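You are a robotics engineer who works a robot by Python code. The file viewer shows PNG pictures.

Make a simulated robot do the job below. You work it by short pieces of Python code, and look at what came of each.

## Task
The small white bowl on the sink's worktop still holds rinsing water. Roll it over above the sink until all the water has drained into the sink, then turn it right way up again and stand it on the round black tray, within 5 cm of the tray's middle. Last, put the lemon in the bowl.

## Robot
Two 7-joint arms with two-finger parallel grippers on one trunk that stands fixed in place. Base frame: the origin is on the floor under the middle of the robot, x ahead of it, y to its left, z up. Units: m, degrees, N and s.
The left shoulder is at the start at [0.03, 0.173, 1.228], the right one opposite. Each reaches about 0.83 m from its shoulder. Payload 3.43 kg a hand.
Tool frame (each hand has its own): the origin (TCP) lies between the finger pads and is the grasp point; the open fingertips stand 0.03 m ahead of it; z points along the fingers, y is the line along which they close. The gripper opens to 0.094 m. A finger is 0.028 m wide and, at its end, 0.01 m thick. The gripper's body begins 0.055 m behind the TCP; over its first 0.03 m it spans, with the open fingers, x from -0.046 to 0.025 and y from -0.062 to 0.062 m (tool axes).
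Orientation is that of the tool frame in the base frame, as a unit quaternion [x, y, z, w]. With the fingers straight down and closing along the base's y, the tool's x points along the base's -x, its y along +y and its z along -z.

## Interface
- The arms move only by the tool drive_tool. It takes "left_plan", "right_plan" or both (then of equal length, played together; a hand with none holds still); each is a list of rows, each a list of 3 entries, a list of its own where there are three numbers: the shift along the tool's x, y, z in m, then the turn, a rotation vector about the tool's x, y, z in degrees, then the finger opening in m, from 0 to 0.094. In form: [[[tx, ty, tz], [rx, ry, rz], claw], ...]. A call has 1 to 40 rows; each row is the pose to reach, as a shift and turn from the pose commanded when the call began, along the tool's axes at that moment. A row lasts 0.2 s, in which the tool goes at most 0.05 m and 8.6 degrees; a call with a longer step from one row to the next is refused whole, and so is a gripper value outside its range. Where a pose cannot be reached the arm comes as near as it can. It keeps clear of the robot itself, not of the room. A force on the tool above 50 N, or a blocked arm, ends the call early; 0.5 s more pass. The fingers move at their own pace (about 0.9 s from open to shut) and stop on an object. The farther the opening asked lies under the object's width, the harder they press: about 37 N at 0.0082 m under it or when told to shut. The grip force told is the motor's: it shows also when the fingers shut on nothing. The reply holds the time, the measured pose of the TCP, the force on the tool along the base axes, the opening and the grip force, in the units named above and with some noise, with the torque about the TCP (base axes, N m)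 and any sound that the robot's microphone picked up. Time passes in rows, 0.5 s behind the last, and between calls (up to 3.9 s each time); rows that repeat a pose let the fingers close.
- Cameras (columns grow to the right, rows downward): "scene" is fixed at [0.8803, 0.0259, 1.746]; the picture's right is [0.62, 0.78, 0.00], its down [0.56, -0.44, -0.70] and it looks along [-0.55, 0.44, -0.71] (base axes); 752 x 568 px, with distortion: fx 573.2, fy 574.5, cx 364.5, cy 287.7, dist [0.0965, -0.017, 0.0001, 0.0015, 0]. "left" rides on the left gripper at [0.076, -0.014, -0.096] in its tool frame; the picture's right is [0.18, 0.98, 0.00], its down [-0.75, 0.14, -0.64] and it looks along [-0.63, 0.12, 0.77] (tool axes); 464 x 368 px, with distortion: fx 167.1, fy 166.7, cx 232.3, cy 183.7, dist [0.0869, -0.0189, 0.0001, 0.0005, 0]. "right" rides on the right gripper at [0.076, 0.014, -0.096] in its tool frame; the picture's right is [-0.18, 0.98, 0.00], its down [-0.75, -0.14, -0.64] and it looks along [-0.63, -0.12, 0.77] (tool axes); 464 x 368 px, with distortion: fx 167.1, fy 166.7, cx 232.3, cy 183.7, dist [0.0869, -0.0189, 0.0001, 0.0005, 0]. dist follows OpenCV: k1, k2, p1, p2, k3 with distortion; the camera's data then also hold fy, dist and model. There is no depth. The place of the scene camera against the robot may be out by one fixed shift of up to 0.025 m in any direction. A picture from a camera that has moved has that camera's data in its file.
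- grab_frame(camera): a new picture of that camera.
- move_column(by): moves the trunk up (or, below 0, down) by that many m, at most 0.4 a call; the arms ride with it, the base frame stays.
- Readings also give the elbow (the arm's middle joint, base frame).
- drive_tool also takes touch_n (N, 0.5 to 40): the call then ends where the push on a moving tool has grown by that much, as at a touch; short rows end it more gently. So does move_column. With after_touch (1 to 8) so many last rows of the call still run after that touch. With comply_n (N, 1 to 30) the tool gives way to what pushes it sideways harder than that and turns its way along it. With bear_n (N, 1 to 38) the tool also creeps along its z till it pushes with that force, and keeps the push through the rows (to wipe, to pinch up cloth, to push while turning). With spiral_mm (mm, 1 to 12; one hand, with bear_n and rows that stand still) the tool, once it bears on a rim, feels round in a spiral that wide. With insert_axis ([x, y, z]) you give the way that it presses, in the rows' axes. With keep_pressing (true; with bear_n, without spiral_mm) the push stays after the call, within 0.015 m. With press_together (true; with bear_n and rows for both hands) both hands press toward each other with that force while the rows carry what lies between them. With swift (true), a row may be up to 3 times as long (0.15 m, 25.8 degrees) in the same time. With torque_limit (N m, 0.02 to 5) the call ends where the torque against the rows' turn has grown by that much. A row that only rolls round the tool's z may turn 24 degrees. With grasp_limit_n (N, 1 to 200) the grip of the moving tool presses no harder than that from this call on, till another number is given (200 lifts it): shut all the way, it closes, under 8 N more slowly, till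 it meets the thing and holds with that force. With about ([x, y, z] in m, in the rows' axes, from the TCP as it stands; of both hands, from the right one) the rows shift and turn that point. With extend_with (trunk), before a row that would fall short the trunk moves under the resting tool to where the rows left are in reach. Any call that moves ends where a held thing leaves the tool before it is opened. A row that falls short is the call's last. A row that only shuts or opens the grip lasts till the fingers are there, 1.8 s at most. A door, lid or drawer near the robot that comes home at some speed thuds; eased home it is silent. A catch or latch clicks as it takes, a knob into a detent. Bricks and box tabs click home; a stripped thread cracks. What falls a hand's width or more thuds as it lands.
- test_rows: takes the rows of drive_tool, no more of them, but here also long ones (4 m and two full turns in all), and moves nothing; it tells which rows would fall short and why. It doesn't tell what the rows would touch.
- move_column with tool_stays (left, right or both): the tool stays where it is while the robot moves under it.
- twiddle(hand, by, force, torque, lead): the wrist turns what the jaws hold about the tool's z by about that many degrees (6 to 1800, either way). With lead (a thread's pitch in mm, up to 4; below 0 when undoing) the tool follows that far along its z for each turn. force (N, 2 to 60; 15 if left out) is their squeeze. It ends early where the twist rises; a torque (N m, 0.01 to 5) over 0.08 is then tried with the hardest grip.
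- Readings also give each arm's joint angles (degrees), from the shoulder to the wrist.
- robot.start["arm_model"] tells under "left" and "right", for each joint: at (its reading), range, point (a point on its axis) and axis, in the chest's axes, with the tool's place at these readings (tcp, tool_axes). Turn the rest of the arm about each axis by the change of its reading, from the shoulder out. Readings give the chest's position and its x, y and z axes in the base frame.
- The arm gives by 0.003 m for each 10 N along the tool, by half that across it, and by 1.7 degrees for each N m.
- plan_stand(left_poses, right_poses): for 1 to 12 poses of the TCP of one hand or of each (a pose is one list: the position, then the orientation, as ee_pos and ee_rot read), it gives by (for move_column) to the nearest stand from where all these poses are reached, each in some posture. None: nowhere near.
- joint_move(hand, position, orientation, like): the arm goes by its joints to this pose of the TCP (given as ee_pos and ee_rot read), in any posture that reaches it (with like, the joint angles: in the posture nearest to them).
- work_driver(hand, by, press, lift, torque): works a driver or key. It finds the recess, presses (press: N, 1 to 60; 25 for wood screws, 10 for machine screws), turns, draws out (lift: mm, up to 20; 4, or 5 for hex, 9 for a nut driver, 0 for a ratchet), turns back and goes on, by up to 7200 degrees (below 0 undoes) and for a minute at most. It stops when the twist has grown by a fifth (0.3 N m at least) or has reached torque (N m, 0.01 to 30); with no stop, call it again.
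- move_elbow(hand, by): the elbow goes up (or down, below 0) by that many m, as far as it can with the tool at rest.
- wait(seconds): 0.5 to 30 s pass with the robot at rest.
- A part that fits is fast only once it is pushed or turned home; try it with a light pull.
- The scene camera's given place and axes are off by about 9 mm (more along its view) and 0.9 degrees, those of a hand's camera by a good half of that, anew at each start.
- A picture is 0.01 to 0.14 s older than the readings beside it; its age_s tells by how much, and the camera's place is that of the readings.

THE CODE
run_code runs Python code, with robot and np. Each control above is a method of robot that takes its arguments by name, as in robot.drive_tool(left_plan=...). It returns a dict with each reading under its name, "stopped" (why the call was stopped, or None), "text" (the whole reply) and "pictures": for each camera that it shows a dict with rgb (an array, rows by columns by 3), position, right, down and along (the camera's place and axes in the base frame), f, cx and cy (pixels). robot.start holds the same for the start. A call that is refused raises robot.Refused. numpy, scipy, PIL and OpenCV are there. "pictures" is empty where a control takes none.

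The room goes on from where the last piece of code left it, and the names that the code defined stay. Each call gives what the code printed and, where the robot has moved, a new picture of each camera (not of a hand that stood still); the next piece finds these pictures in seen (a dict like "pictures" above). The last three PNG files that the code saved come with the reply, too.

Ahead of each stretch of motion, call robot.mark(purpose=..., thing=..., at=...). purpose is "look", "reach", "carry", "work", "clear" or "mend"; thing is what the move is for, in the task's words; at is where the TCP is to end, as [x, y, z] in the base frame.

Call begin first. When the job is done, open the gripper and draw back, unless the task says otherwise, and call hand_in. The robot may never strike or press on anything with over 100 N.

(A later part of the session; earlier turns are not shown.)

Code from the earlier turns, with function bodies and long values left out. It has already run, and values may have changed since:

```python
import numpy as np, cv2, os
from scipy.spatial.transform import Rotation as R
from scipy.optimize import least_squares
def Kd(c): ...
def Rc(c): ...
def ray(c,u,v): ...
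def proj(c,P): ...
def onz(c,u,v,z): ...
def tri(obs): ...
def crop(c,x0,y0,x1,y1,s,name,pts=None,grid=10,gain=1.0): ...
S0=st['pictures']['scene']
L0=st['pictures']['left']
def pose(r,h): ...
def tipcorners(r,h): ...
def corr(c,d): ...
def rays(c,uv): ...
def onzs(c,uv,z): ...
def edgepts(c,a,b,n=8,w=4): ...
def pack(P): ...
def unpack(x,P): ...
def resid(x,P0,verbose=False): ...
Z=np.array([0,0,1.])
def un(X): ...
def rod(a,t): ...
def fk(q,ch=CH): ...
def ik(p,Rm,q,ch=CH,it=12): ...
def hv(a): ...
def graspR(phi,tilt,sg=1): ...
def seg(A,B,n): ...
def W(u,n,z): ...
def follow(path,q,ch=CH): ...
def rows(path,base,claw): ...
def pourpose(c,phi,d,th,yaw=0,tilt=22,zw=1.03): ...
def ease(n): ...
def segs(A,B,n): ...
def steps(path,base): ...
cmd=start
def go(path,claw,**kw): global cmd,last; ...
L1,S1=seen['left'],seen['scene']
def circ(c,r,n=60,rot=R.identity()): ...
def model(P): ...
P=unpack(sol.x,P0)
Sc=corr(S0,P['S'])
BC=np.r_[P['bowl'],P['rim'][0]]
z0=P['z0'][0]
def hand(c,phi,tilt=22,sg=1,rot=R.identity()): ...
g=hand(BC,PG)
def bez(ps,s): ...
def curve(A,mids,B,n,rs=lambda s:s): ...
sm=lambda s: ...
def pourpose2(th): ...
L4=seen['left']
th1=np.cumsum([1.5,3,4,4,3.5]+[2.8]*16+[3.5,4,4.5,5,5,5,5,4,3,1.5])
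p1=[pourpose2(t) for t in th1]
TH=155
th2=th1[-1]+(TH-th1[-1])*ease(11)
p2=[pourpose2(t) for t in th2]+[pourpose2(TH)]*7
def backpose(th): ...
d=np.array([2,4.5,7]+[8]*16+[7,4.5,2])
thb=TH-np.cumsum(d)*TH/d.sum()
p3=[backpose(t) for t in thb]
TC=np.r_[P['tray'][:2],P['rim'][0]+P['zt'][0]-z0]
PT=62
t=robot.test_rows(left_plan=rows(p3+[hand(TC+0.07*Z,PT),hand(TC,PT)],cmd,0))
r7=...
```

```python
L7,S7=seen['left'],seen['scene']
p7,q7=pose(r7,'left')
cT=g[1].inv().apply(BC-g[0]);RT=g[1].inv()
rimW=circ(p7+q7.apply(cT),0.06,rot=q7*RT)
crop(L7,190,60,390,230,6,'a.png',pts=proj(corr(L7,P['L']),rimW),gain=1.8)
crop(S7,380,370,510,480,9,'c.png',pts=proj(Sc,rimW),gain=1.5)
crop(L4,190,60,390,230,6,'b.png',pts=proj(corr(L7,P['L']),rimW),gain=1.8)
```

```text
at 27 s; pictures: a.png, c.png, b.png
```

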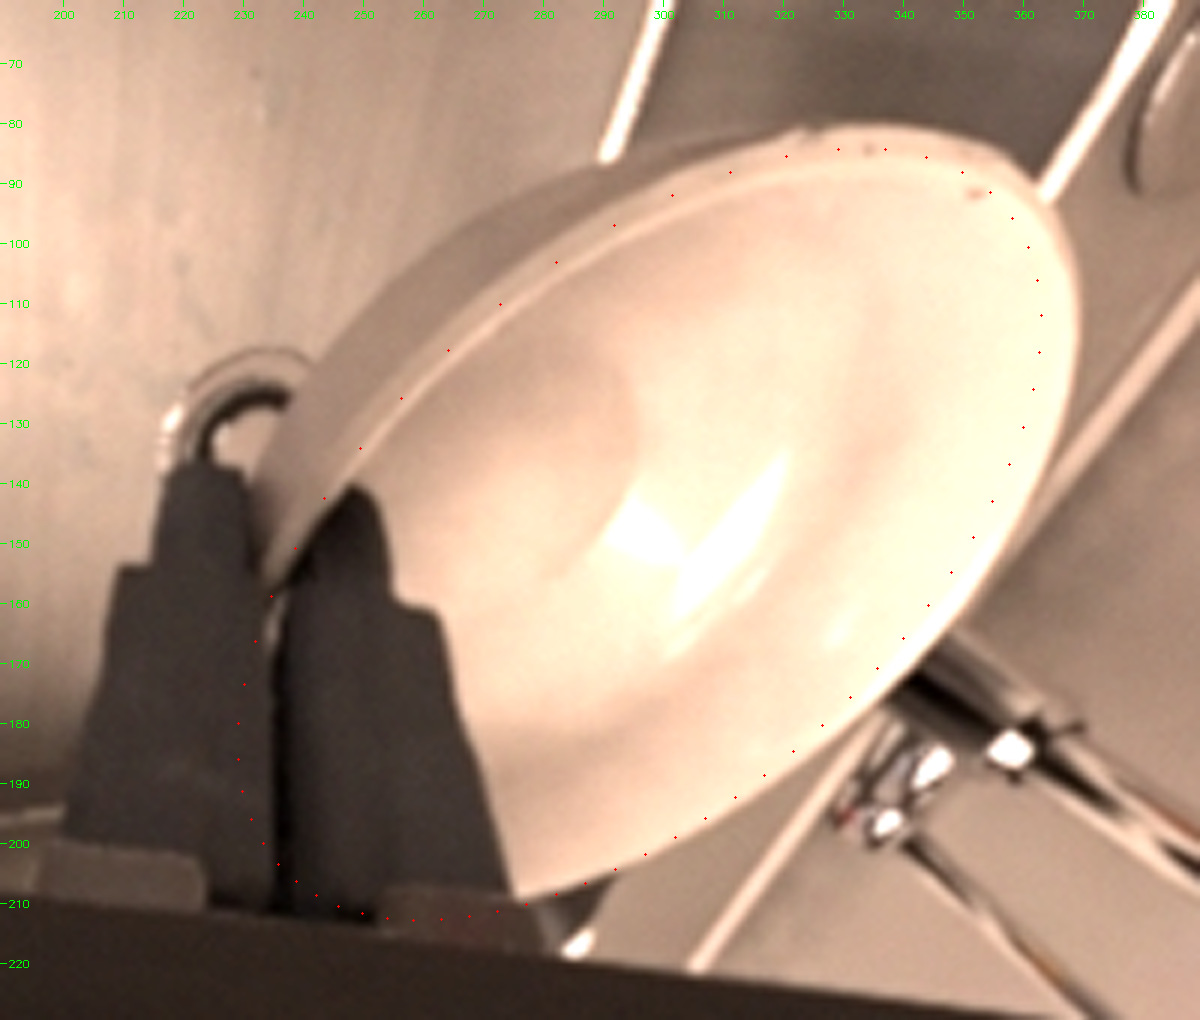

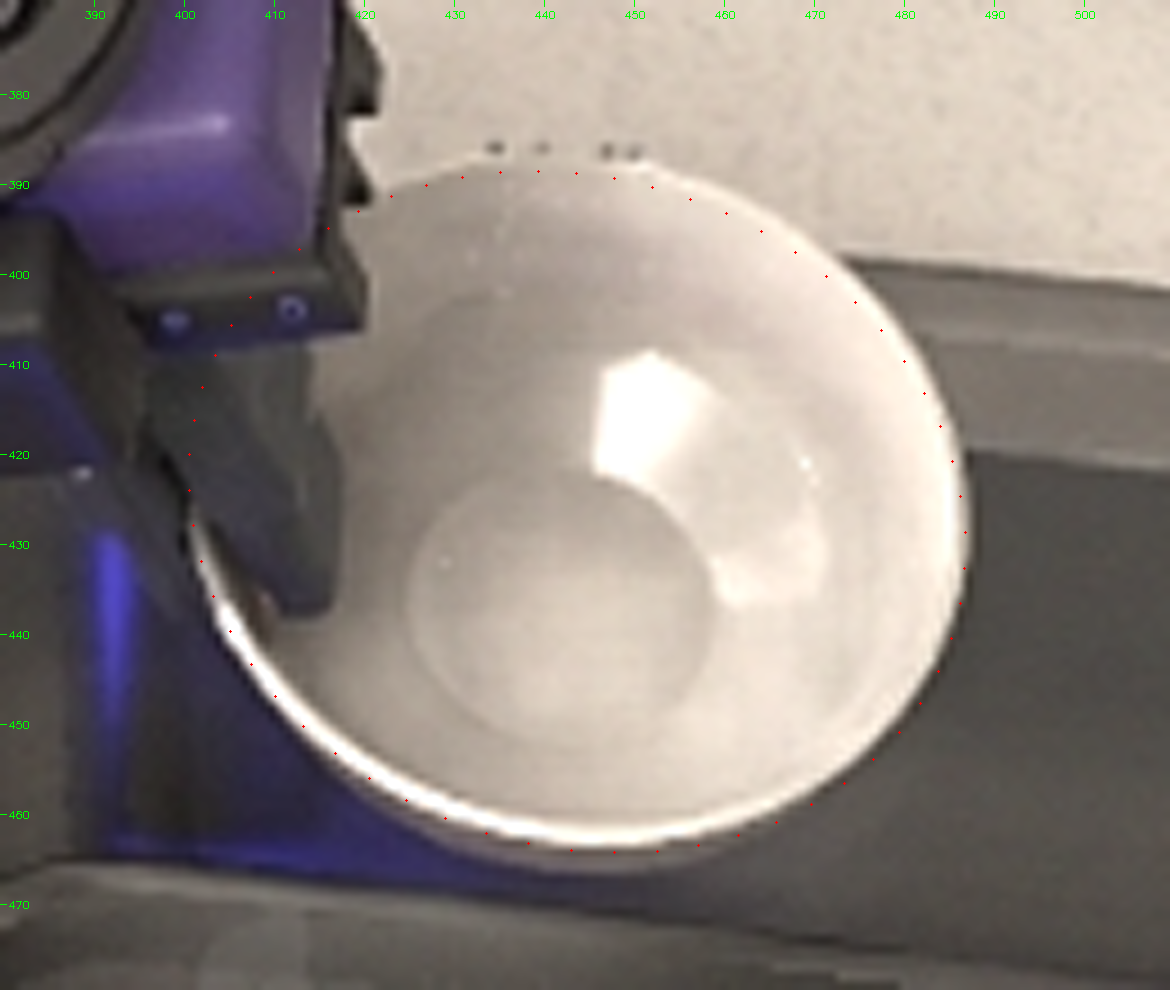

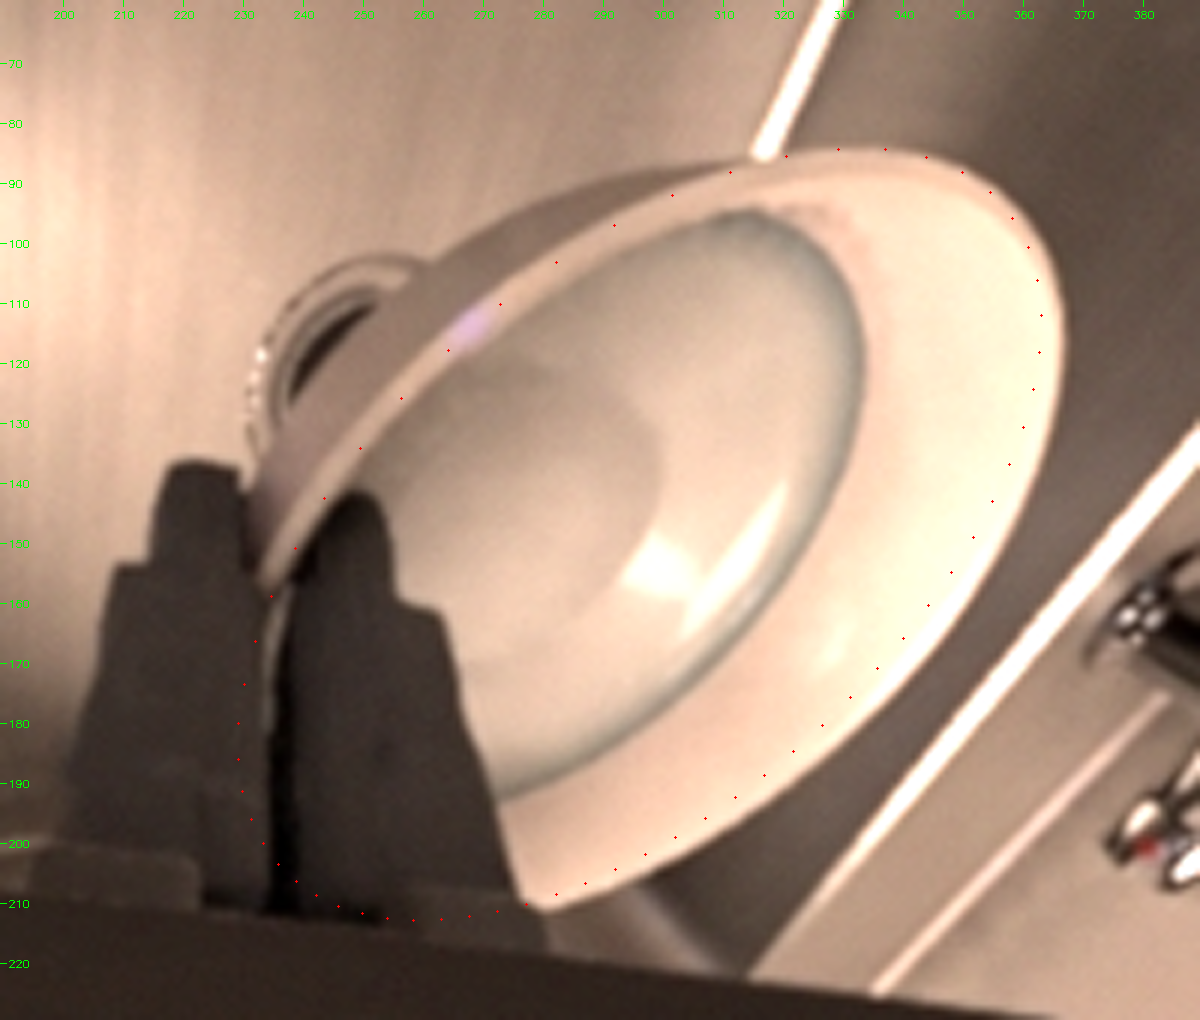

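```python
im=S0['rgb'].astype(float);sub=im[180:230,380:425]
yel=(sub[...,0]-sub[...,2])/(sub[...,0]+sub[...,2]+1)
big=cv2.resize(yel,None,fx=8,fy=8,interpolation=cv2.INTER_CUBIC)
cn=max(cv2.findContours((big>0.36).astype(np.uint8),cv2.RETR_EXTERNAL,cv2.CHAIN_APPROX_NONE)[0],key=len)[:,0]
lemS=(cn[::12]+.5)/8-.5+[380,180]
def ellres(x,cam,uv):
    c=x[:3];a,b,az=x[3:6];d=hv(np.degrees(az));M=np.array([d/a,np.cross(Z,d)/b,Z/b])
    o=M@(np.array(cam['position'])-c);r=(rays(cam,uv)@Rc(cam))@M.T;r/=np.linalg.norm(r,axis=1)[:,None]
    return (np.linalg.norm(np.cross(r,o),axis=1)-1)*b*1000
s=least_squares(lambda x:np.r_[ellres(x,Sc,lemS),3000*(x[2]-z0-x[4])],[.07,.75,.935,.035,.028,1.6],x_scale=.01);LM=s.x
stem=onz(Sc,394,210.8,LM[2]);print(LM,np.degrees(LM[5]),stem-LM[:3])
def lemonR(az,tilt,sg):
    e=hv(az);t=np.radians(tilt);z=np.sin(t)*e-np.cos(t)*Z;x=sg*(np.cos(t)*e+np.sin(t)*Z)
    return R.from_matrix(np.c_[x,np.cross(z,x),z])
def back(A,d): return (A[0]+A[1].apply([0,0,-d]),A[1])
def upz(A,d): return (A[0]+d*Z,A[1])
TC=np.r_[P['tray'][:2],P['rim'][0]+P['zt'][0]-z0]-0.012*hv(55)
for PT in (45,62,80):
  for sg in (1,-1):
    pl=hand(TC,PT);lg=back((LM[:3],lemonR(np.degrees(LM[5]),30,sg)),.02);lp=back((TC-0.01*Z,lemonR(55,36,sg)),.02)
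    path=[upz(pl,.07),pl,upz(pl,.09),upz(lg,.09),lg,upz(lg,.09),upz(lp,.08),lp]
    print(PT,sg,robot.test_rows(left_plan=rows(path,cmd,0))['text'])
    full=[];a=cmd
    for b in path: full+=seg(a,b,12);a=b
    Q,E=follow(full,np.array(r7['left_joint angles']))
    for k in (1,4,7):
        f=fk(Q[12*k+11]);print('   ',k,np.round(Q[12*k+11]),round(E[12*k+11],3),'wr',np.round(f[2][5],2),'el',np.round(f[2][3],2))
```

```text
[0.07241566 0.7496296  0.93489313 0.03398541 0.02802561 1.76682031] 101.23134666665744 [ 0.00796257 -0.02865778  0.        ]
45 1 every row is in reach
    1 [  32.   66.  -64.   60. -107.  -46.   41.] 0.0 wr [0.33 0.65 1.15] el [0.27 0.39 1.27]
    4 [ 43.  57. -65.  93. -82. -27. -50.] 0.0 wr [0.09 0.64 1.13] el [0.21 0.43 1.31]
    7 [ 30.  71. -66.  57. -94. -32. -46.] 0.0 wr [0.36 0.64 1.13] el [0.28 0.38 1.25]
45 -1 every row is in reach
    1 [  32.   66.  -64.   60. -107.  -46.   41.] 0.0 wr [0.33 0.65 1.15] el [0.27 0.39 1.27]
    4 [ 41.  60. -68.  93. -80. -29. 131.] 0.0 wr [0.09 0.64 1.13] el [0.22 0.43 1.3 ]
    7 [ 30.  72. -70.  57. -91. -34. 134.] 0.0 wr [0.35 0.64 1.13] el [0.28 0.38 1.25]
62 1 every row is in reach
    1 [  26.   71.  -72.   61. -108.  -45.   65.] 0.0 wr [0.37 0.63 1.15] el [0.29 0.36 1.26]
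    4 [ 43.  57. -65.  93. -82. -27. -50.] 0.0 wr [0.09 0.64 1.13] el [0.21 0.43 1.31]
    7 [ 30.  71. -66.  57. -94. -32. -46.] 0.0 wr [0.36 0.64 1.13] el [0.28 0.38 1.25]
62 -1 every row is in reach
    1 [  26.   71.  -72.   61. -108.  -45.   65.] 0.0 wr [0.37 0.63 1.15] el [0.29 0.36 1.26]
    4 [ 41.  62. -71.  93. -79. -32. 132.] 0.0 wr [0.09 0.64 1.13] el [0.23 0.42 1.29]
    7 [ 30.  73. -70.  57. -90. -34. 134.] 0.0 wr [0.35 0.64 1.13] el [0.28 0.37 1.25]
80 1 every row is in reach
    1 [  24.   78.  -83.   54. -111.  -50.   95.] 0.0 wr [0.41 0.62 1.15] el [0.31 0.35 1.23]
    4 [ 42.  58. -66.  93. -81. -27. -50.] 0.0 wr [0.09 0.64 1.13] el [0.22 0.43 1.31]
    7 [ 30.  71. -67.  57. -93. -32. -46.] 0.0 wr [0.36 0.64 1.13] el [0.28 0.38 1.25]
80 -1 every row is in reach
    1 [  24.   78.  -83.   54. -111.  -50.   95.] 0.0 wr [0.41 0.62 1.15] el [0.31 0.35 1.23]
    4 [ 40.  64. -73.  93. -78. -34. 132.] 0.0 wr [0.09 0.64 1.13] el [0.23 0.42 1.28]
    7 [ 30.  73. -71.  57. -90. -34. 134.] 0.0 wr [0.35 0.64 1.13] el [0.28 0.37 1.24]
at 27 s; pictures: scene
```

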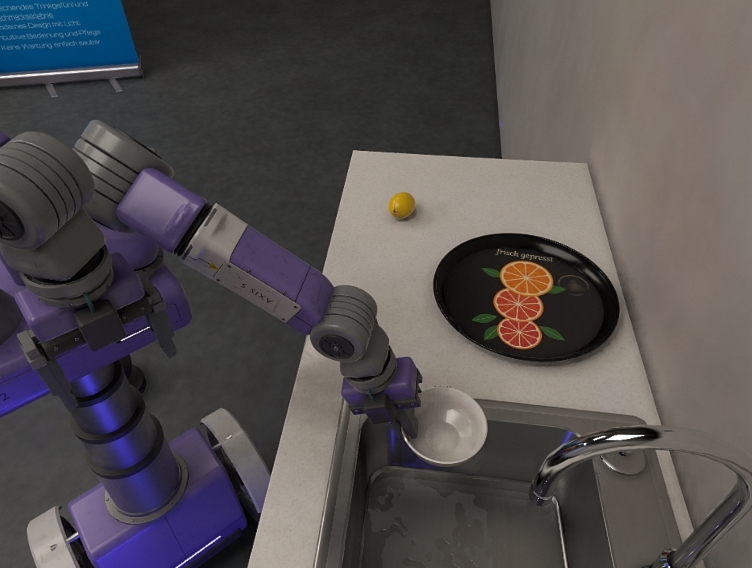

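```python
TC=np.r_[P['tray'][:2],P['rim'][0]+P['zt'][0]-z0]-0.006*hv(55)
pl=hand(TC,45)
end=upz(pl,0.012)
p4=curve(cmd,[cmd[0]+(pl[0]-cmd[0])*[.5,.5,0],pl[0]+0.11*Z],end,19)
t=robot.test_rows(left_plan=rows(p4,cmd,0));print(steps(p4,cmd),t['text'])
print([(round(np.linalg.norm((p+0.06*hv(45))[:2]-P['tray'][:2]),2),round(p[2]-0.05,3)) for p,r in p4])
if 'every row is in reach' in t['text']:
    robot.mark(purpose='carry',thing='small white bowl',at=pl[0].tolist())
    r8=go(p4,0)
```

```text
(np.float64(0.04337140375507645), np.float64(0.0)) every row is in reach
[(np.float64(0.43), np.float64(1.004)), (np.float64(0.42), np.float64(1.004)), (np.float64(0.39), np.float64(1.004)), (np.float64(0.36), np.float64(1.004)), (np.float64(0.33), np.float64(1.005)), (np.float64(0.29), np.float64(1.005)), (np.float64(0.24), np.float64(1.005)), (np.float64(0.2), np.float64(1.004)), (np.float64(0.16), np.float64(1.002)), (np.float64(0.12), np.float64(0.998)), (np.float64(0.09), np.float64(0.992)), (np.float64(0.06), np.float64(0.984)), (np.float64(0.04), np.float64(0.975)), (np.float64(0.02), np.float64(0.964)), (np.float64(0.01), np.float64(0.952)), (np.float64(0.01), np.float64(0.941)), (np.float64(0.01), np.float64(0.932)), (np.float64(0.01), np.float64(0.925)), (np.float64(0.01), np.float64(0.923))]
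clock: 31.6
left_ee_pos: [0.3908, 0.7128, 0.9712]
left_ee_rot: [0.377, 0.906, 0.177, 0.073]
left_ft_force: [0.7, 0.3, -1.3]
left_torque: [-0.06, 0.1, 0.01]
left_grip_width: 0.0065
left_grip_force: 37.2
left_joint angles: [38.2, 58.7, -44.2, 57.0, -132.1, -38.9, 51.0]
left_elbow: [0.2441, 0.4071, 1.2959]
right_ee_pos: [0.4285, 0.0263, 1.2811]
right_ee_rot: [0.001, 1.0, 0.0, 0.0]
right_ft_force: [-0.8, -1.1, -0.6]
right_torque: [0.0, 0.01, -0.02]
right_grip_width: 0.0942
right_grip_force: 0.1
right_joint angles: [-42.4, 31.5, -11.5, 81.9, -11.1, 78.2, 35.4]
right_elbow: [0.1812, -0.143, 1.5119]
left joints allow a turn about the tool's z of: [240.0, -130.0]
trunk travel left (down, up): [-0.345, 0.065]
chest position: [-0.0001, 0.0009, 1.2287]
chest axes: [[1.0, 0.0, -0.0001], [0.0, 1.0, -0.0002], [0.0001, 0.0002, 1.0]]
err [-0.0011  0.0003 -0.0016] [ 0.1  -0.01 -0.17]
at 32 s; pictures: scene, left
```

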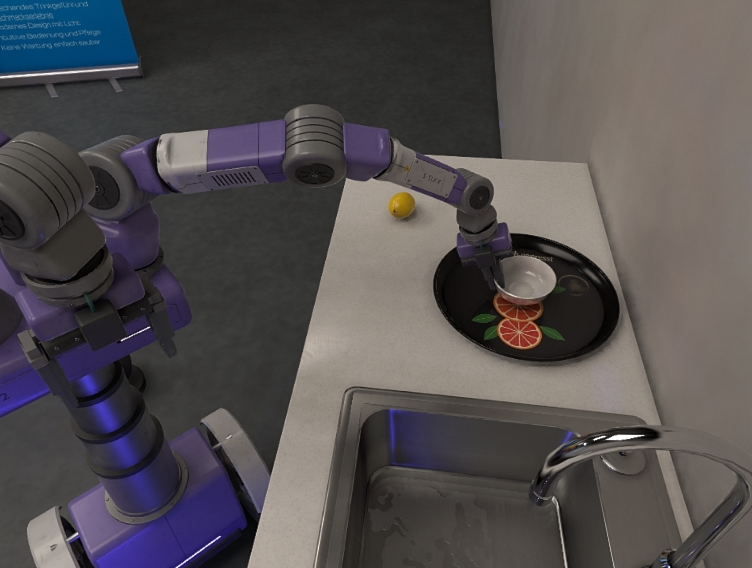

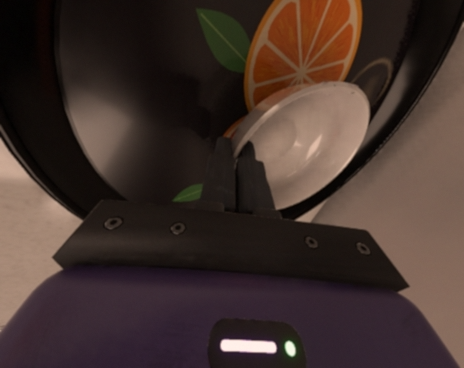

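```python
L8=seen['left'];c8=corr(L8,P['L'])
print(tri([(c8,301.5,70),(Sc,525.7,277.3),(corr(L0,P['L']),369.8,171.1),(corr(L1,P['L']),368.4,174.2)]))
dz=np.cumsum([.003,.003]+[.002]*7)
p5=[upz(cmd,-d) for d in dz]
robot.mark(purpose='carry',thing='small white bowl',at=pl[0].tolist())
r9=go(p5,0,touch_n=2.5)
```

```text
(array([0.40561508, 0.81131167, 0.91076601]), [0.0012, 0.0003, 0.0006, 0.0018])
clock: 33.3
left_ee_pos: [0.3935, 0.713, 0.9626]
left_ee_rot: [0.377, 0.906, 0.176, 0.074]
left_ft_force: [-0.7, -0.7, 0.2]
left_torque: [-0.06, 0.03, -0.01]
left_grip_width: 0.0065
left_grip_force: 37.5
left_joint angles: [38.7, 59.7, -43.8, 56.6, -131.4, -38.1, 50.5]
left_elbow: [0.2427, 0.407, 1.2896]
right_ee_pos: [0.4283, 0.026, 1.2811]
right_ee_rot: [0.001, 1.0, 0.0, 0.0]
right_ft_force: [-0.5, -1.0, -0.7]
right_torque: [-0.03, -0.01, -0.01]
right_grip_width: 0.0942
right_grip_force: 0.1
right_joint angles: [-42.4, 31.5, -11.5, 81.9, -11.1, 78.2, 35.4]
right_elbow: [0.1812, -0.143, 1.5119]
left joints allow a turn about the tool's z of: [230.0, -130.0]
trunk travel left (down, up): [-0.345, 0.065]
chest position: [-0.0003, 0.0006, 1.2286]
chest axes: [[1.0, 0.0, 0.0001], [0.0, 1.0, 0.0001], [-0.0001, -0.0001, 1.0]]
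stopped in row 6 (left hand): the force on the tool changed by as much as was asked; the commanded pose now lies on the row's line, as far along as the tool got
err [0.0016 0.0005 0.0098] [-0.04 -0.07 -0.2 ]
at 33 s; pictures: scene, left
```

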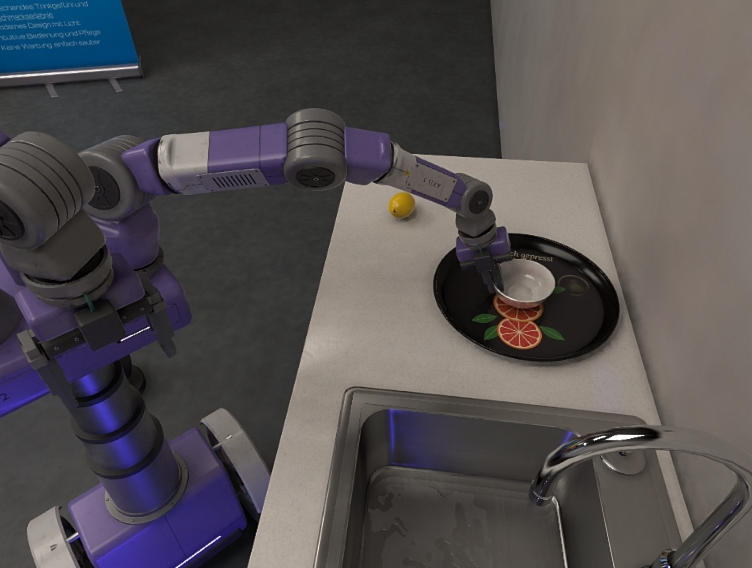

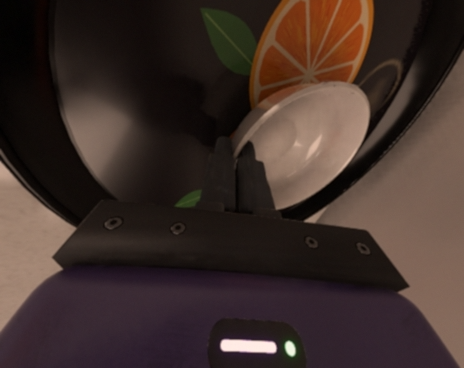

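```python
cmd=(np.r_[pl[0][:2],0.9626],pl[1])
ret=upz(back(cmd,0.04),0.02)
p6=[cmd]+segs(cmd,ret,5)
robot.mark(purpose='clear',thing='small white bowl',at=ret[0].tolist())
r10=go(p6,[0.03,0.03,0.032,0.036,0.04,0.04])
```

```text
clock: 35.4
left_ee_pos: [0.3805, 0.7022, 1.0193]
left_ee_rot: [0.378, 0.906, 0.177, 0.074]
left_ft_force: [0.5, 0.4, 0.2]
left_torque: [0.0, 0.04, 0.03]
left_grip_width: 0.0406
left_grip_force: 0.1
left_joint angles: [33.6, 50.9, -46.8, 65.6, -132.8, -39.4, 48.8]
left_elbow: [0.2349, 0.3952, 1.3441]
right_ee_pos: [0.4284, 0.0261, 1.281]
right_ee_rot: [0.001, 1.0, 0.0, 0.0]
right_ft_force: [-0.1, 0.3, 0.0]
right_torque: [-0.01, -0.03, 0.01]
right_grip_width: 0.0942
right_grip_force: 0.0
right_joint angles: [-42.4, 31.5, -11.5, 81.9, -11.1, 78.2, 35.4]
right_elbow: [0.1812, -0.143, 1.5119]
left joints allow a turn about the tool's z of: [230.0, -130.0]
trunk travel left (down, up): [-0.345, 0.065]
chest position: [-0.0001, 0.0007, 1.2286]
chest axes: [[1.0, 0.0, -0.0001], [0.0, 1.0, 0.0], [0.0001, 0.0, 1.0]]
err [-0.0008  0.0003 -0.0004] [ 0.07 -0.09 -0.3 ]
at 35 s; pictures: scene, left
```

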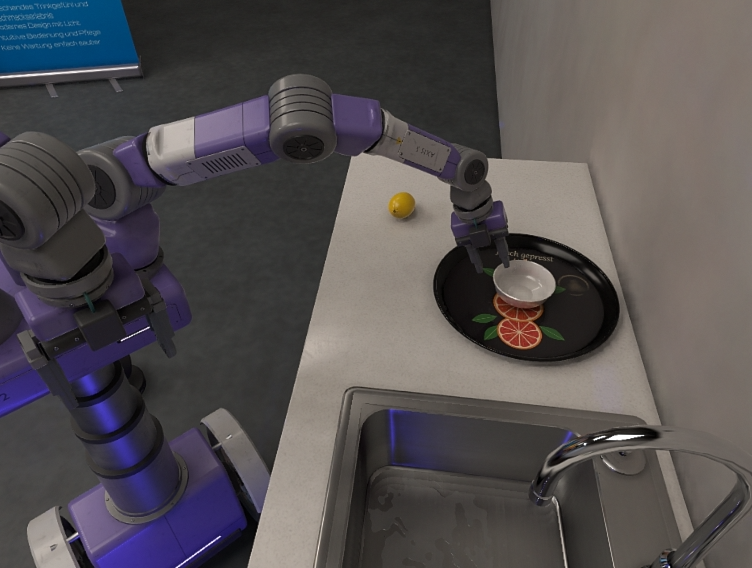

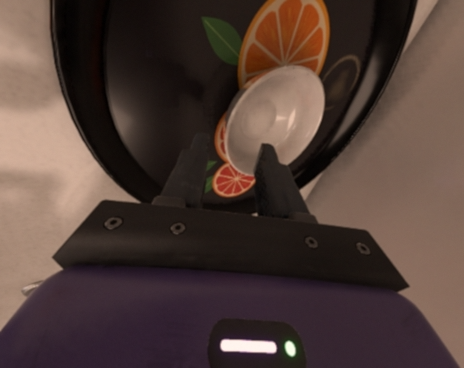

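```python
L10,S10=seen['left'],seen['scene']
TL=33
lg=back((LM[:3],lemonR(103,TL,1)),.018)
lpre=upz(back(lg,0.055),0.02)
p7_=curve(cmd,[(cmd[0]+lpre[0])/2+0.05*Z],lpre,13)
cl=0.04+(0.085-0.04)*ease(13)
lp=back((TC-0.008*Z,lemonR(55,TL,1)),.018)
t=robot.test_rows(left_plan=rows(p7_+[lg,upz(lg,.09),upz(back(lp,.04),.05),lp],cmd,0.08));print(steps(p7_,cmd),t['text'])
if 'every row is in reach' in t['text']:
    robot.mark(purpose='reach',thing='lemon',at=lg[0].tolist())
    r11=go(p7_,cl)
```

```text
(np.float64(0.03456285820459599), np.float64(5.324998096141318)) every row is in reach
clock: 38.5
left_ee_pos: [0.081, 0.7117, 1.0177]
left_ee_rot: [0.597, 0.75, 0.179, -0.221]
left_ft_force: [0.2, -0.1, 0.2]
left_torque: [-0.04, 0.0, -0.01]
left_grip_width: 0.0854
left_grip_force: 0.0
left_joint angles: [51.4, 30.1, -37.2, 104.4, -146.0, -0.1, -5.9]
left_elbow: [0.1301, 0.4126, 1.4209]
right_ee_pos: [0.4284, 0.0261, 1.2811]
right_ee_rot: [0.001, 1.0, 0.0, 0.0]
right_ft_force: [0.5, -0.1, 0.5]
right_torque: [0.0, -0.02, 0.0]
right_grip_width: 0.0942
right_grip_force: 0.1
right_joint angles: [-42.4, 31.5, -11.5, 81.9, -11.1, 78.2, 35.4]
right_elbow: [0.1812, -0.143, 1.5119]
left joints allow a turn about the tool's z of: [180.0, -360.0]
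trunk travel left (down, up): [-0.345, 0.065]
chest position: [-0.0001, 0.0008, 1.2285]
chest axes: [[1.0, 0.0, -0.0001], [0.0, 1.0, 0.0], [0.0001, 0.0, 1.0]]
err [-0.0004  0.0008  0.0016] [ 0.11 -0.25 -0.12]
at 39 s; pictures: scene, left
```

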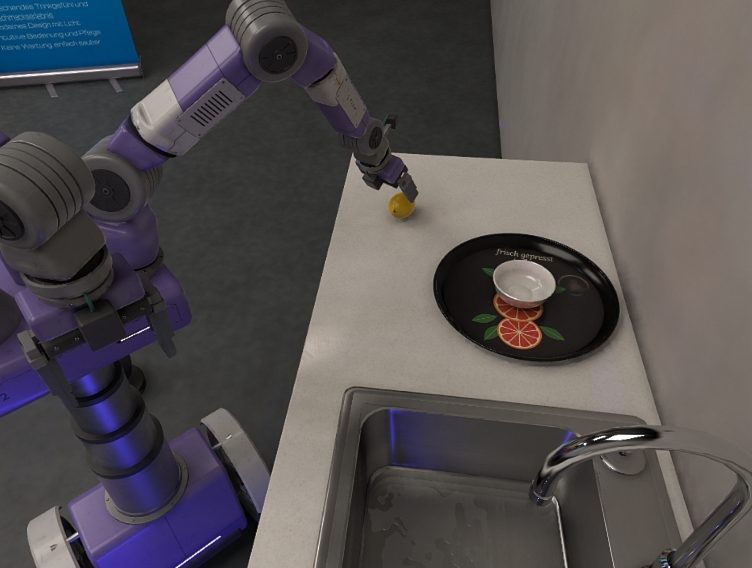

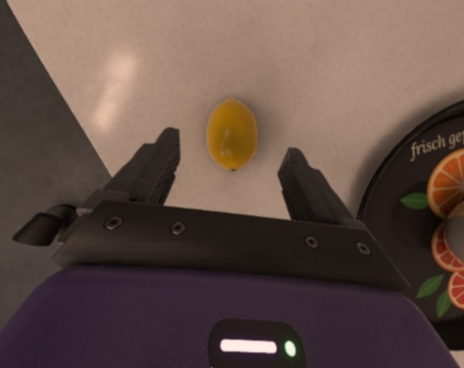

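```python
L11,S11=seen['left'],seen['scene'];c11=corr(L11,P['L'])
def lemc(c,x0,y0,x1,y1,th=0.38,stp=20):
    sub=c['rgb'].astype(float)[y0:y1,x0:x1];yel=(sub[...,0]-sub[...,2])/(sub[...,0]+sub[...,2]+10)
    big=cv2.resize(yel,None,fx=8,fy=8,interpolation=cv2.INTER_CUBIC)
    cn=max(cv2.findContours((big>th).astype(np.uint8),cv2.RETR_EXTERNAL,cv2.CHAIN_APPROX_NONE)[0],key=len)[:,0]
    return (cn[::stp]+.5)/8-.5+[x0,y0]
lemL=lemc(L11,195,85,270,180,0.3);lemS=lemc(S0,380,180,425,230,0.3,12)
s=least_squares(lambda x:np.r_[ellres(x,Sc,lemS)*.5,ellres(x,c11,lemL)],LM,x_scale=.01);print(s.x,np.degrees(s.x[5]),np.std(s.fun),s.x[2]-s.x[4])
LM2=s.x
print(tri([(c11,232.5,169.5),(Sc,394,210.8)]),onz(c11,232.5,97,LM2[2]))
crop(L11,180,80,290,190,8,'a.png',pts=lemL,gain=1.4)
crop(S11,420,220,640,380,6,'b.png',gain=1.4,pts=proj(Sc,np.vstack([circ(TC,.06),circ(P['tray'][:3],P['tray'][3])])))
crop(L10,200,50,340,190,7,'c.png',gain=1.5,pts=proj(corr(L10,P['L']),np.vstack([circ(TC,.06),circ(TC-0.040*Z,.0236,30)])))
```

```text
[0.07133319 0.751866   0.93412575 0.03875598 0.02927835 1.96941924] 112.83941054605023 0.579228852482315 0.9048473961661088
(array([0.08568112, 0.7166953 , 0.94008948]), [0.0003, 0.0003]) [0.05688782 0.79194278 0.93412575]
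at 39 s; pictures: a.png, b.png, c.png
```

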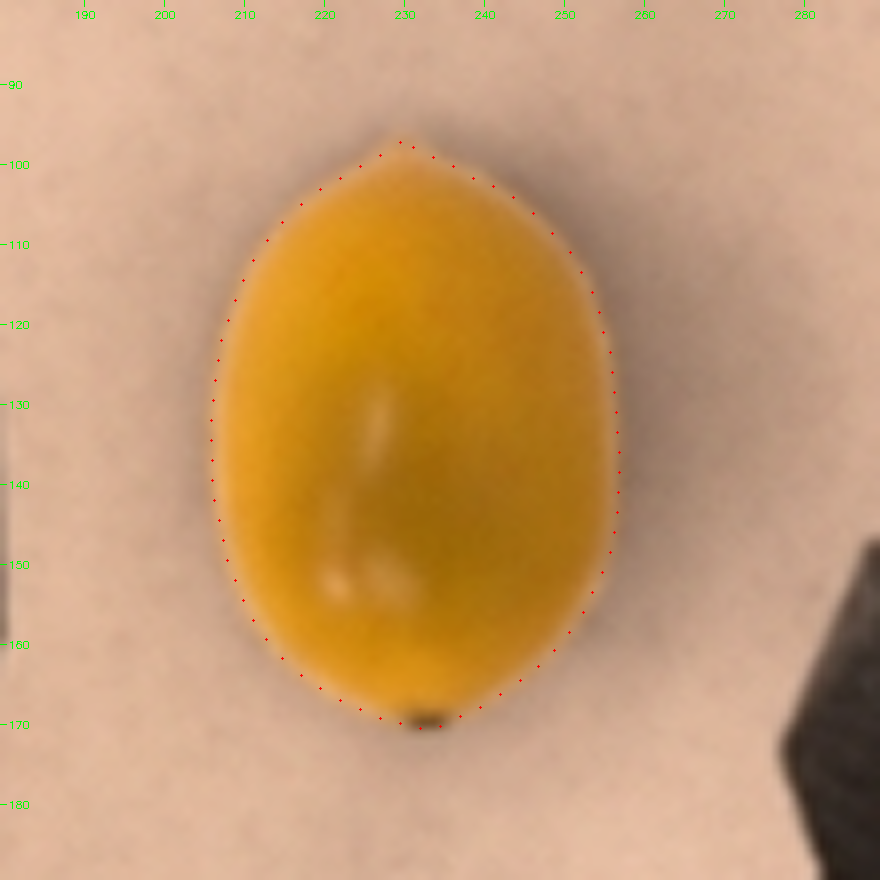

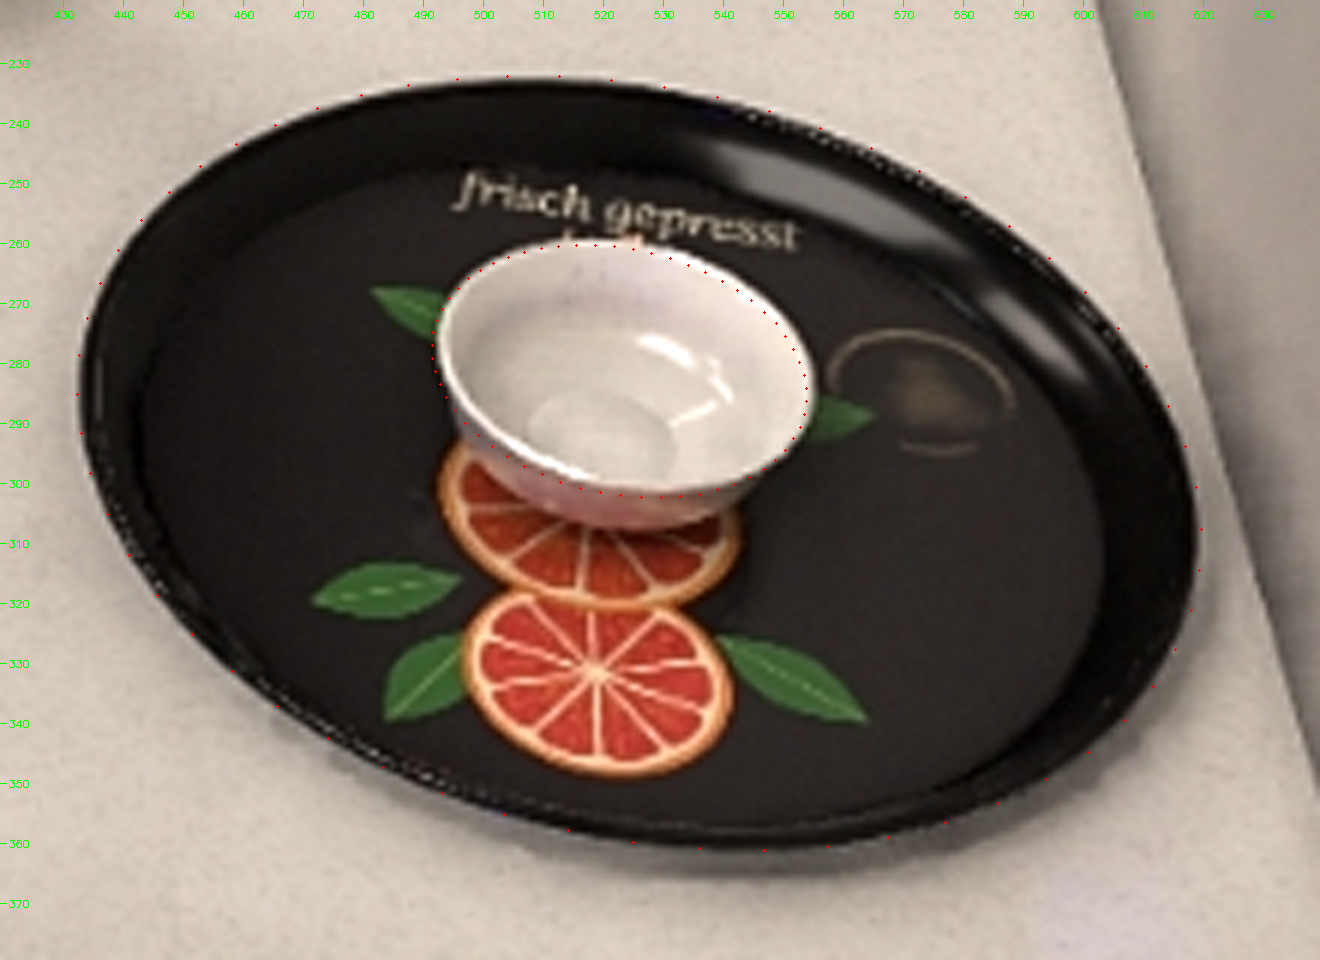

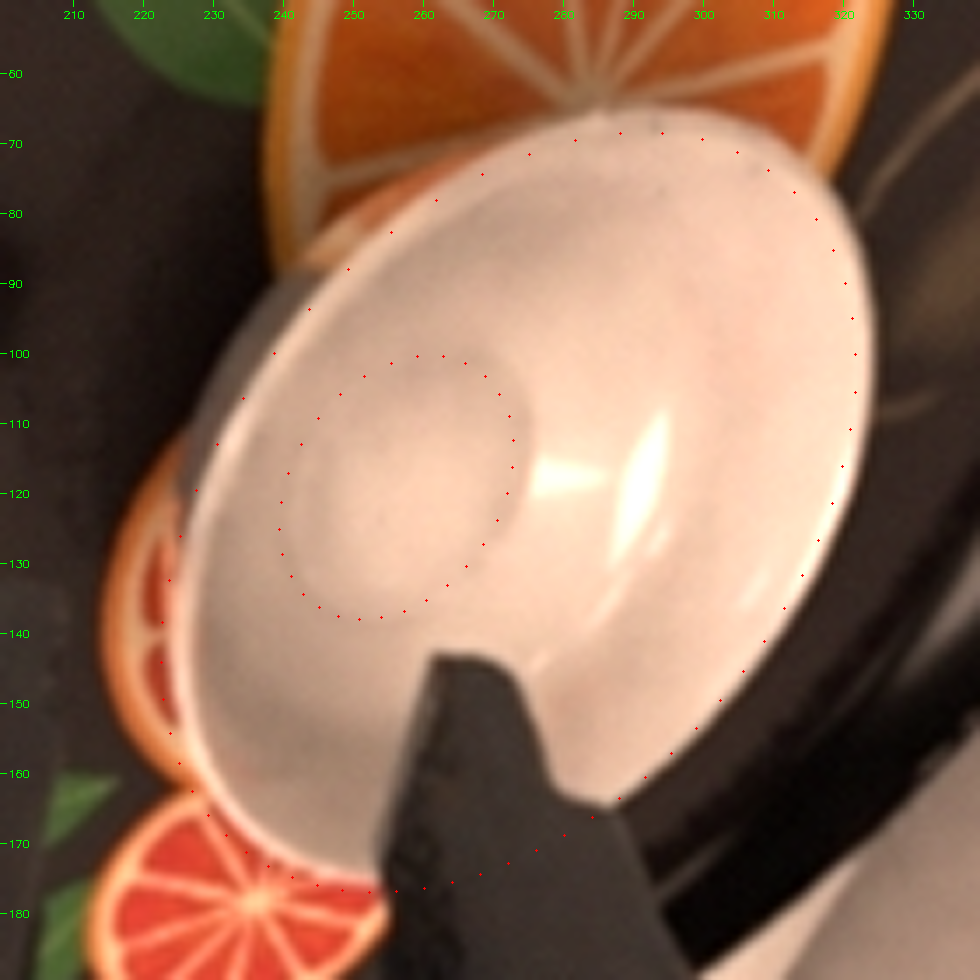

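```python
LC=np.r_[LM2[:2],0.935];Rl=lemonR(112,TL,1);offL=np.array([-0.003,0,0.0195])
lg=(LC-Rl.apply(offL),Rl)
p8=segs(cmd,lg,7)+[lg]*3;cl=list(0.085+(0.078-0.085)*ease(7))+[0.078,0,0]
BT=TC+[0,0.0018,0.0007]
Rp=lemonR(58,TL,1);lp=(np.r_[BT[:2],0.946]-Rp.apply(offL),Rp)
t=robot.test_rows(left_plan=rows(p8+[upz(lg,.09),upz(back(lp,.02),.06),lp],cmd,0.08));print(steps(p8,cmd),t['text'])
if 'every row is in reach' in t['text']:
    robot.mark(purpose='reach',thing='lemon',at=lg[0].tolist())
    r12=go(p8,cl,grasp_limit_n=15)
```

```text
(np.float64(0.015278774989950408), np.float64(1.915451895043727)) every row is in reach
clock: 42.7
left_ee_pos: [0.0768, 0.7449, 0.9553]
left_ee_rot: [0.536, 0.795, 0.159, -0.235]
left_ft_force: [-0.4, 0.3, 1.2]
left_mean force: [-0.09, 0.08, -0.08]
left_torque: [0.0, 0.0, 0.02]
left_grip_width: 0.0545
left_grip_force: 14.1
left_joint angles: [51.0, 47.0, -43.6, 90.6, -136.8, -5.5, 2.4]
left_elbow: [0.1695, 0.4415, 1.3438]
right_ee_pos: [0.4284, 0.0261, 1.2811]
right_ee_rot: [0.001, 1.0, 0.0, 0.0]
right_ft_force: [0.8, -0.1, -0.6]
right_mean force: [-0.07, 0.05, -0.03]
right_torque: [-0.01, -0.05, 0.0]
right_grip_width: 0.0942
right_grip_force: 0.0
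right_joint angles: [-42.4, 31.5, -11.5, 81.9, -11.1, 78.2, 35.4]
right_elbow: [0.1812, -0.143, 1.5119]
left joints allow a turn about the tool's z of: [200.0, -200.0]
trunk travel left (down, up): [-0.345, 0.065]
chest position: [-0.0002, 0.0007, 1.2285]
chest axes: [[1.0, 0.0, 0.0], [0.0, 1.0, 0.0], [0.0, 0.0, 1.0]]
err [0.0024 0.0005 0.0023] [-0.01 -0.06  0.01]
at 43 s; pictures: scene, left
```

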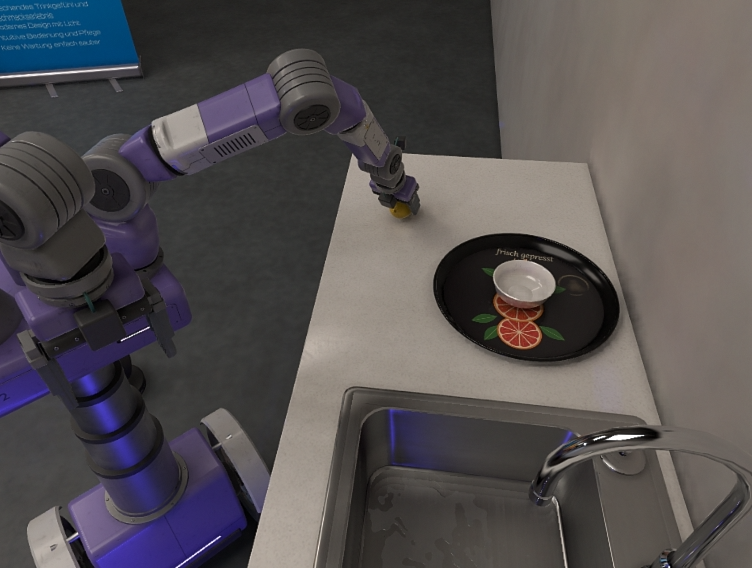

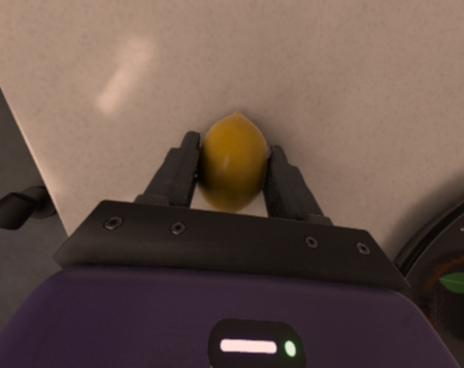

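```python
L12=seen['left']
m=pose(r12,'left');offL=m[1].inv().apply(LC-m[0]);offL[1]=0;print(offL)
lp=(np.r_[BT[:2],0.9455]-Rp.apply(offL),Rp)
end=upz(lp,0.04)
p9=curve(cmd,[cmd[0]+0.14*Z,lp[0]+0.13*Z-0.03*hv(40)],end,20,sm)
t=robot.test_rows(left_plan=rows(p9+[lp],cmd,0));print(steps(p9,cmd),t['text'])
print([(float(round(np.linalg.norm((p+r.apply(offL))[:2]-BT[:2]),2)),float(round((p+r.apply(offL))[2]-0.029,3))) for p,r in p9])
if 'every row is in reach' in t['text']:
    robot.mark(purpose='carry',thing='lemon',at=lp[0].tolist())
    r13=go(p9,0)
```

```text
[-0.00390886  0.          0.02165851]
(np.float64(0.03851442804150639), np.float64(6.009641607937499)) every row is in reach
[(0.36, 0.907), (0.36, 0.915), (0.36, 0.928), (0.35, 0.943), (0.34, 0.959), (0.32, 0.976), (0.3, 0.99), (0.27, 1.002), (0.23, 1.011), (0.19, 1.016), (0.15, 1.018), (0.11, 1.015), (0.08, 1.009), (0.05, 1.001), (0.03, 0.992), (0.02, 0.982), (0.01, 0.972), (0.0, 0.964), (0.0, 0.958), (0.0, 0.956)]
clock: 47.1
left_ee_pos: [0.4309, 0.7495, 1.0081]
left_ee_rot: [0.838, 0.466, 0.249, -0.139]
left_ft_force: [-0.3, -0.9, -0.3]
left_torque: [0.0, -0.02, 0.02]
left_grip_width: 0.0542
left_grip_force: 14.1
left_joint angles: [36.8, 60.2, -44.7, 50.3, -139.1, -29.8, -16.9]
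left_elbow: [0.249, 0.4016, 1.2912]
right_ee_pos: [0.4286, 0.0263, 1.2811]
right_ee_rot: [0.001, 1.0, 0.0, 0.0]
right_ft_force: [-0.3, -0.1, -0.1]
right_torque: [0.01, -0.04, -0.01]
right_grip_width: 0.0942
right_grip_force: 0.1
right_joint angles: [-42.4, 31.5, -11.5, 81.9, -11.1, 78.2, 35.4]
right_elbow: [0.1812, -0.143, 1.5119]
left joints allow a turn about the tool's z of: [160.0, -200.0]
trunk travel left (down, up): [-0.345, 0.065]
chest position: [0.0, 0.0009, 1.2286]
chest axes: [[1.0, 0.0, -0.0001], [0.0, 1.0, -0.0002], [0.0001, 0.0002, 1.0]]
err [0.0011 0.     0.0023] [ 0.13 -0.02  0.17]
at 47 s; pictures: scene, left
```

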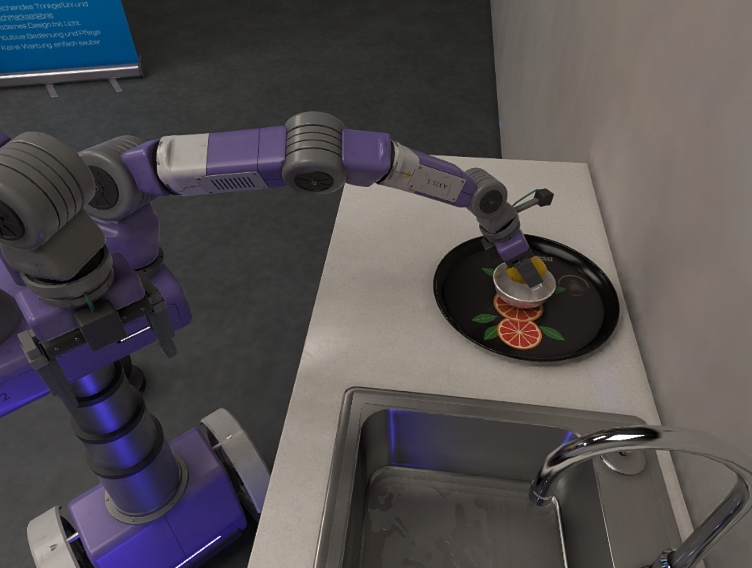

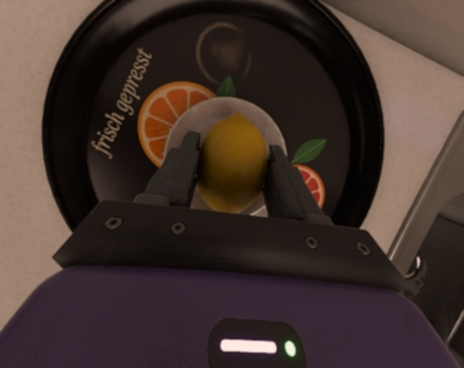

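```python
L13=seen['left'];c13=corr(L13,P['L'])
crop(L13,140,80,320,230,6,'a.png',gain=1.7,pts=proj(c13,circ(BT,.06)))
```

```text
at 47 s; pictures: a.png
```

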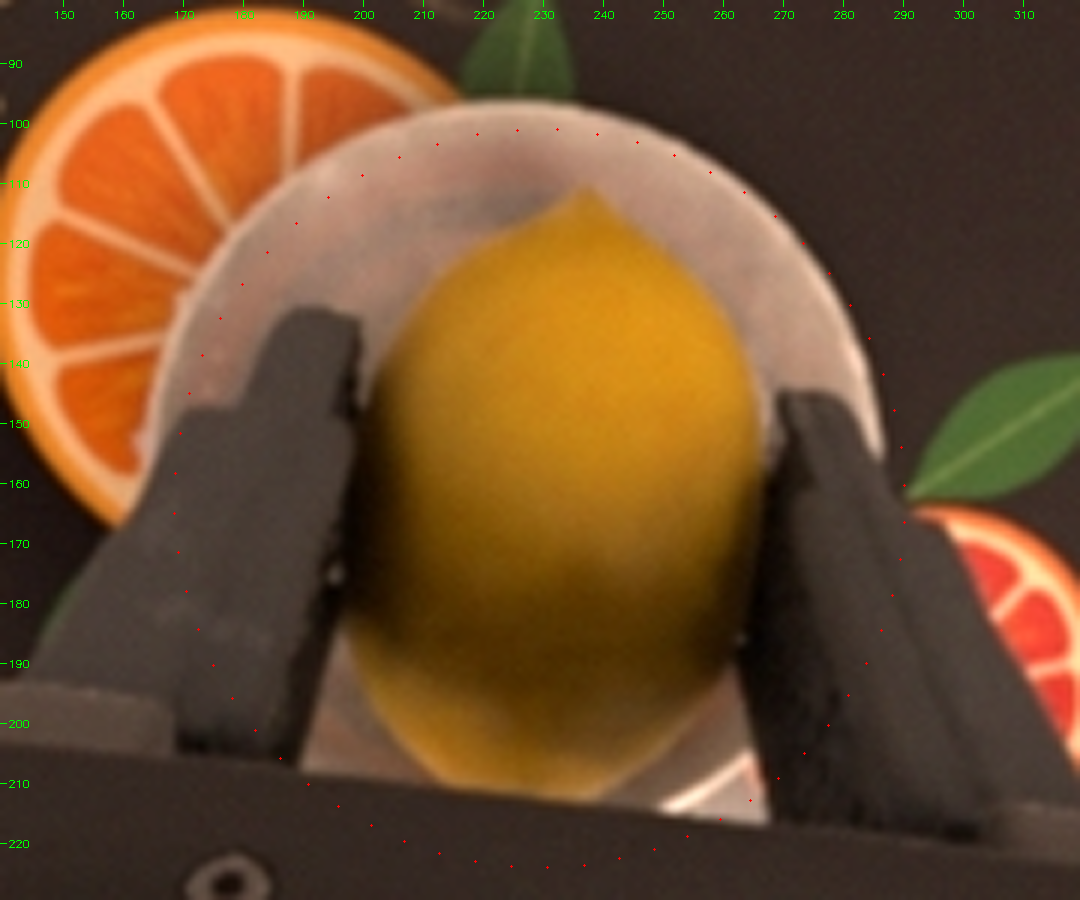

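```python
uv=np.array([(162.5,155),(166,138),(176,118.5),(190,106),(208,98.3),(225,96),(245,99.3),(262,109),(277,125),(284,141),(287,154),(264.5,206.5),(254,213.7)])
X=onzs(c13,uv,BT[2])[0]
s=least_squares(lambda x:np.hypot(X[:,0]-x[0],X[:,1]-x[1])-x[2],[*BT[:2],.06]);print(s.x,BT,np.std(s.fun))
B2=s.x[:2]*0.85+BT[:2]*0.15
lp=(np.r_[B2,0.9455]-Rp.apply(offL),Rp)
dz=np.cumsum([.004]*8+[.003,.002,.002,.002,.002,.002])
p10=[(np.r_[cmd[0][:2]+(lp[0][:2]-cmd[0][:2])*min(1,d/0.02),cmd[0][2]-d],Rp) for d in dz]
robot.mark(purpose='carry',thing='lemon',at=lp[0].tolist())
r14=go(p10,0,touch_n=2.0);print(lp[0])
```

```text
[0.4316929  0.76204556 0.06050499] [0.4343613  0.75669435 0.95753724] 0.0002453573951093791
clock: 50.4
left_ee_pos: [0.4288, 0.7538, 0.965]
left_ee_rot: [0.838, 0.466, 0.249, -0.138]
left_ft_force: [0.6, -0.7, 0.2]
left_torque: [-0.02, 0.0, -0.01]
left_grip_width: 0.0542
left_grip_force: 14.1
left_joint angles: [40.2, 65.9, -43.7, 45.1, -137.3, -28.6, -17.1]
left_elbow: [0.2448, 0.4138, 1.2553]
right_ee_pos: [0.4284, 0.026, 1.2811]
right_ee_rot: [0.001, 1.0, 0.0, 0.0]
right_ft_force: [0.3, -0.4, 0.0]
right_torque: [0.02, 0.02, 0.02]
right_grip_width: 0.0942
right_grip_force: 0.1
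right_joint angles: [-42.4, 31.5, -11.5, 81.9, -11.1, 78.2, 35.4]
right_elbow: [0.1812, -0.143, 1.5119]
left joints allow a turn about the tool's z of: [160.0, -200.0]
trunk travel left (down, up): [-0.345, 0.065]
chest position: [-0.0002, 0.0007, 1.2286]
chest axes: [[1.0, 0.0, 0.0], [0.0, 1.0, 0.0], [0.0, 0.0, 1.0]]
stopped in row 14 (left hand): the force on the tool changed by as much as was asked; the commanded pose now lies on the row's line, as far along as the tool got
err [ 0.0012 -0.0002  0.0042] [ 0.04 -0.08  0.14]
[0.4275794  0.75401936 0.96579327]
at 50 s; pictures: scene, left
```

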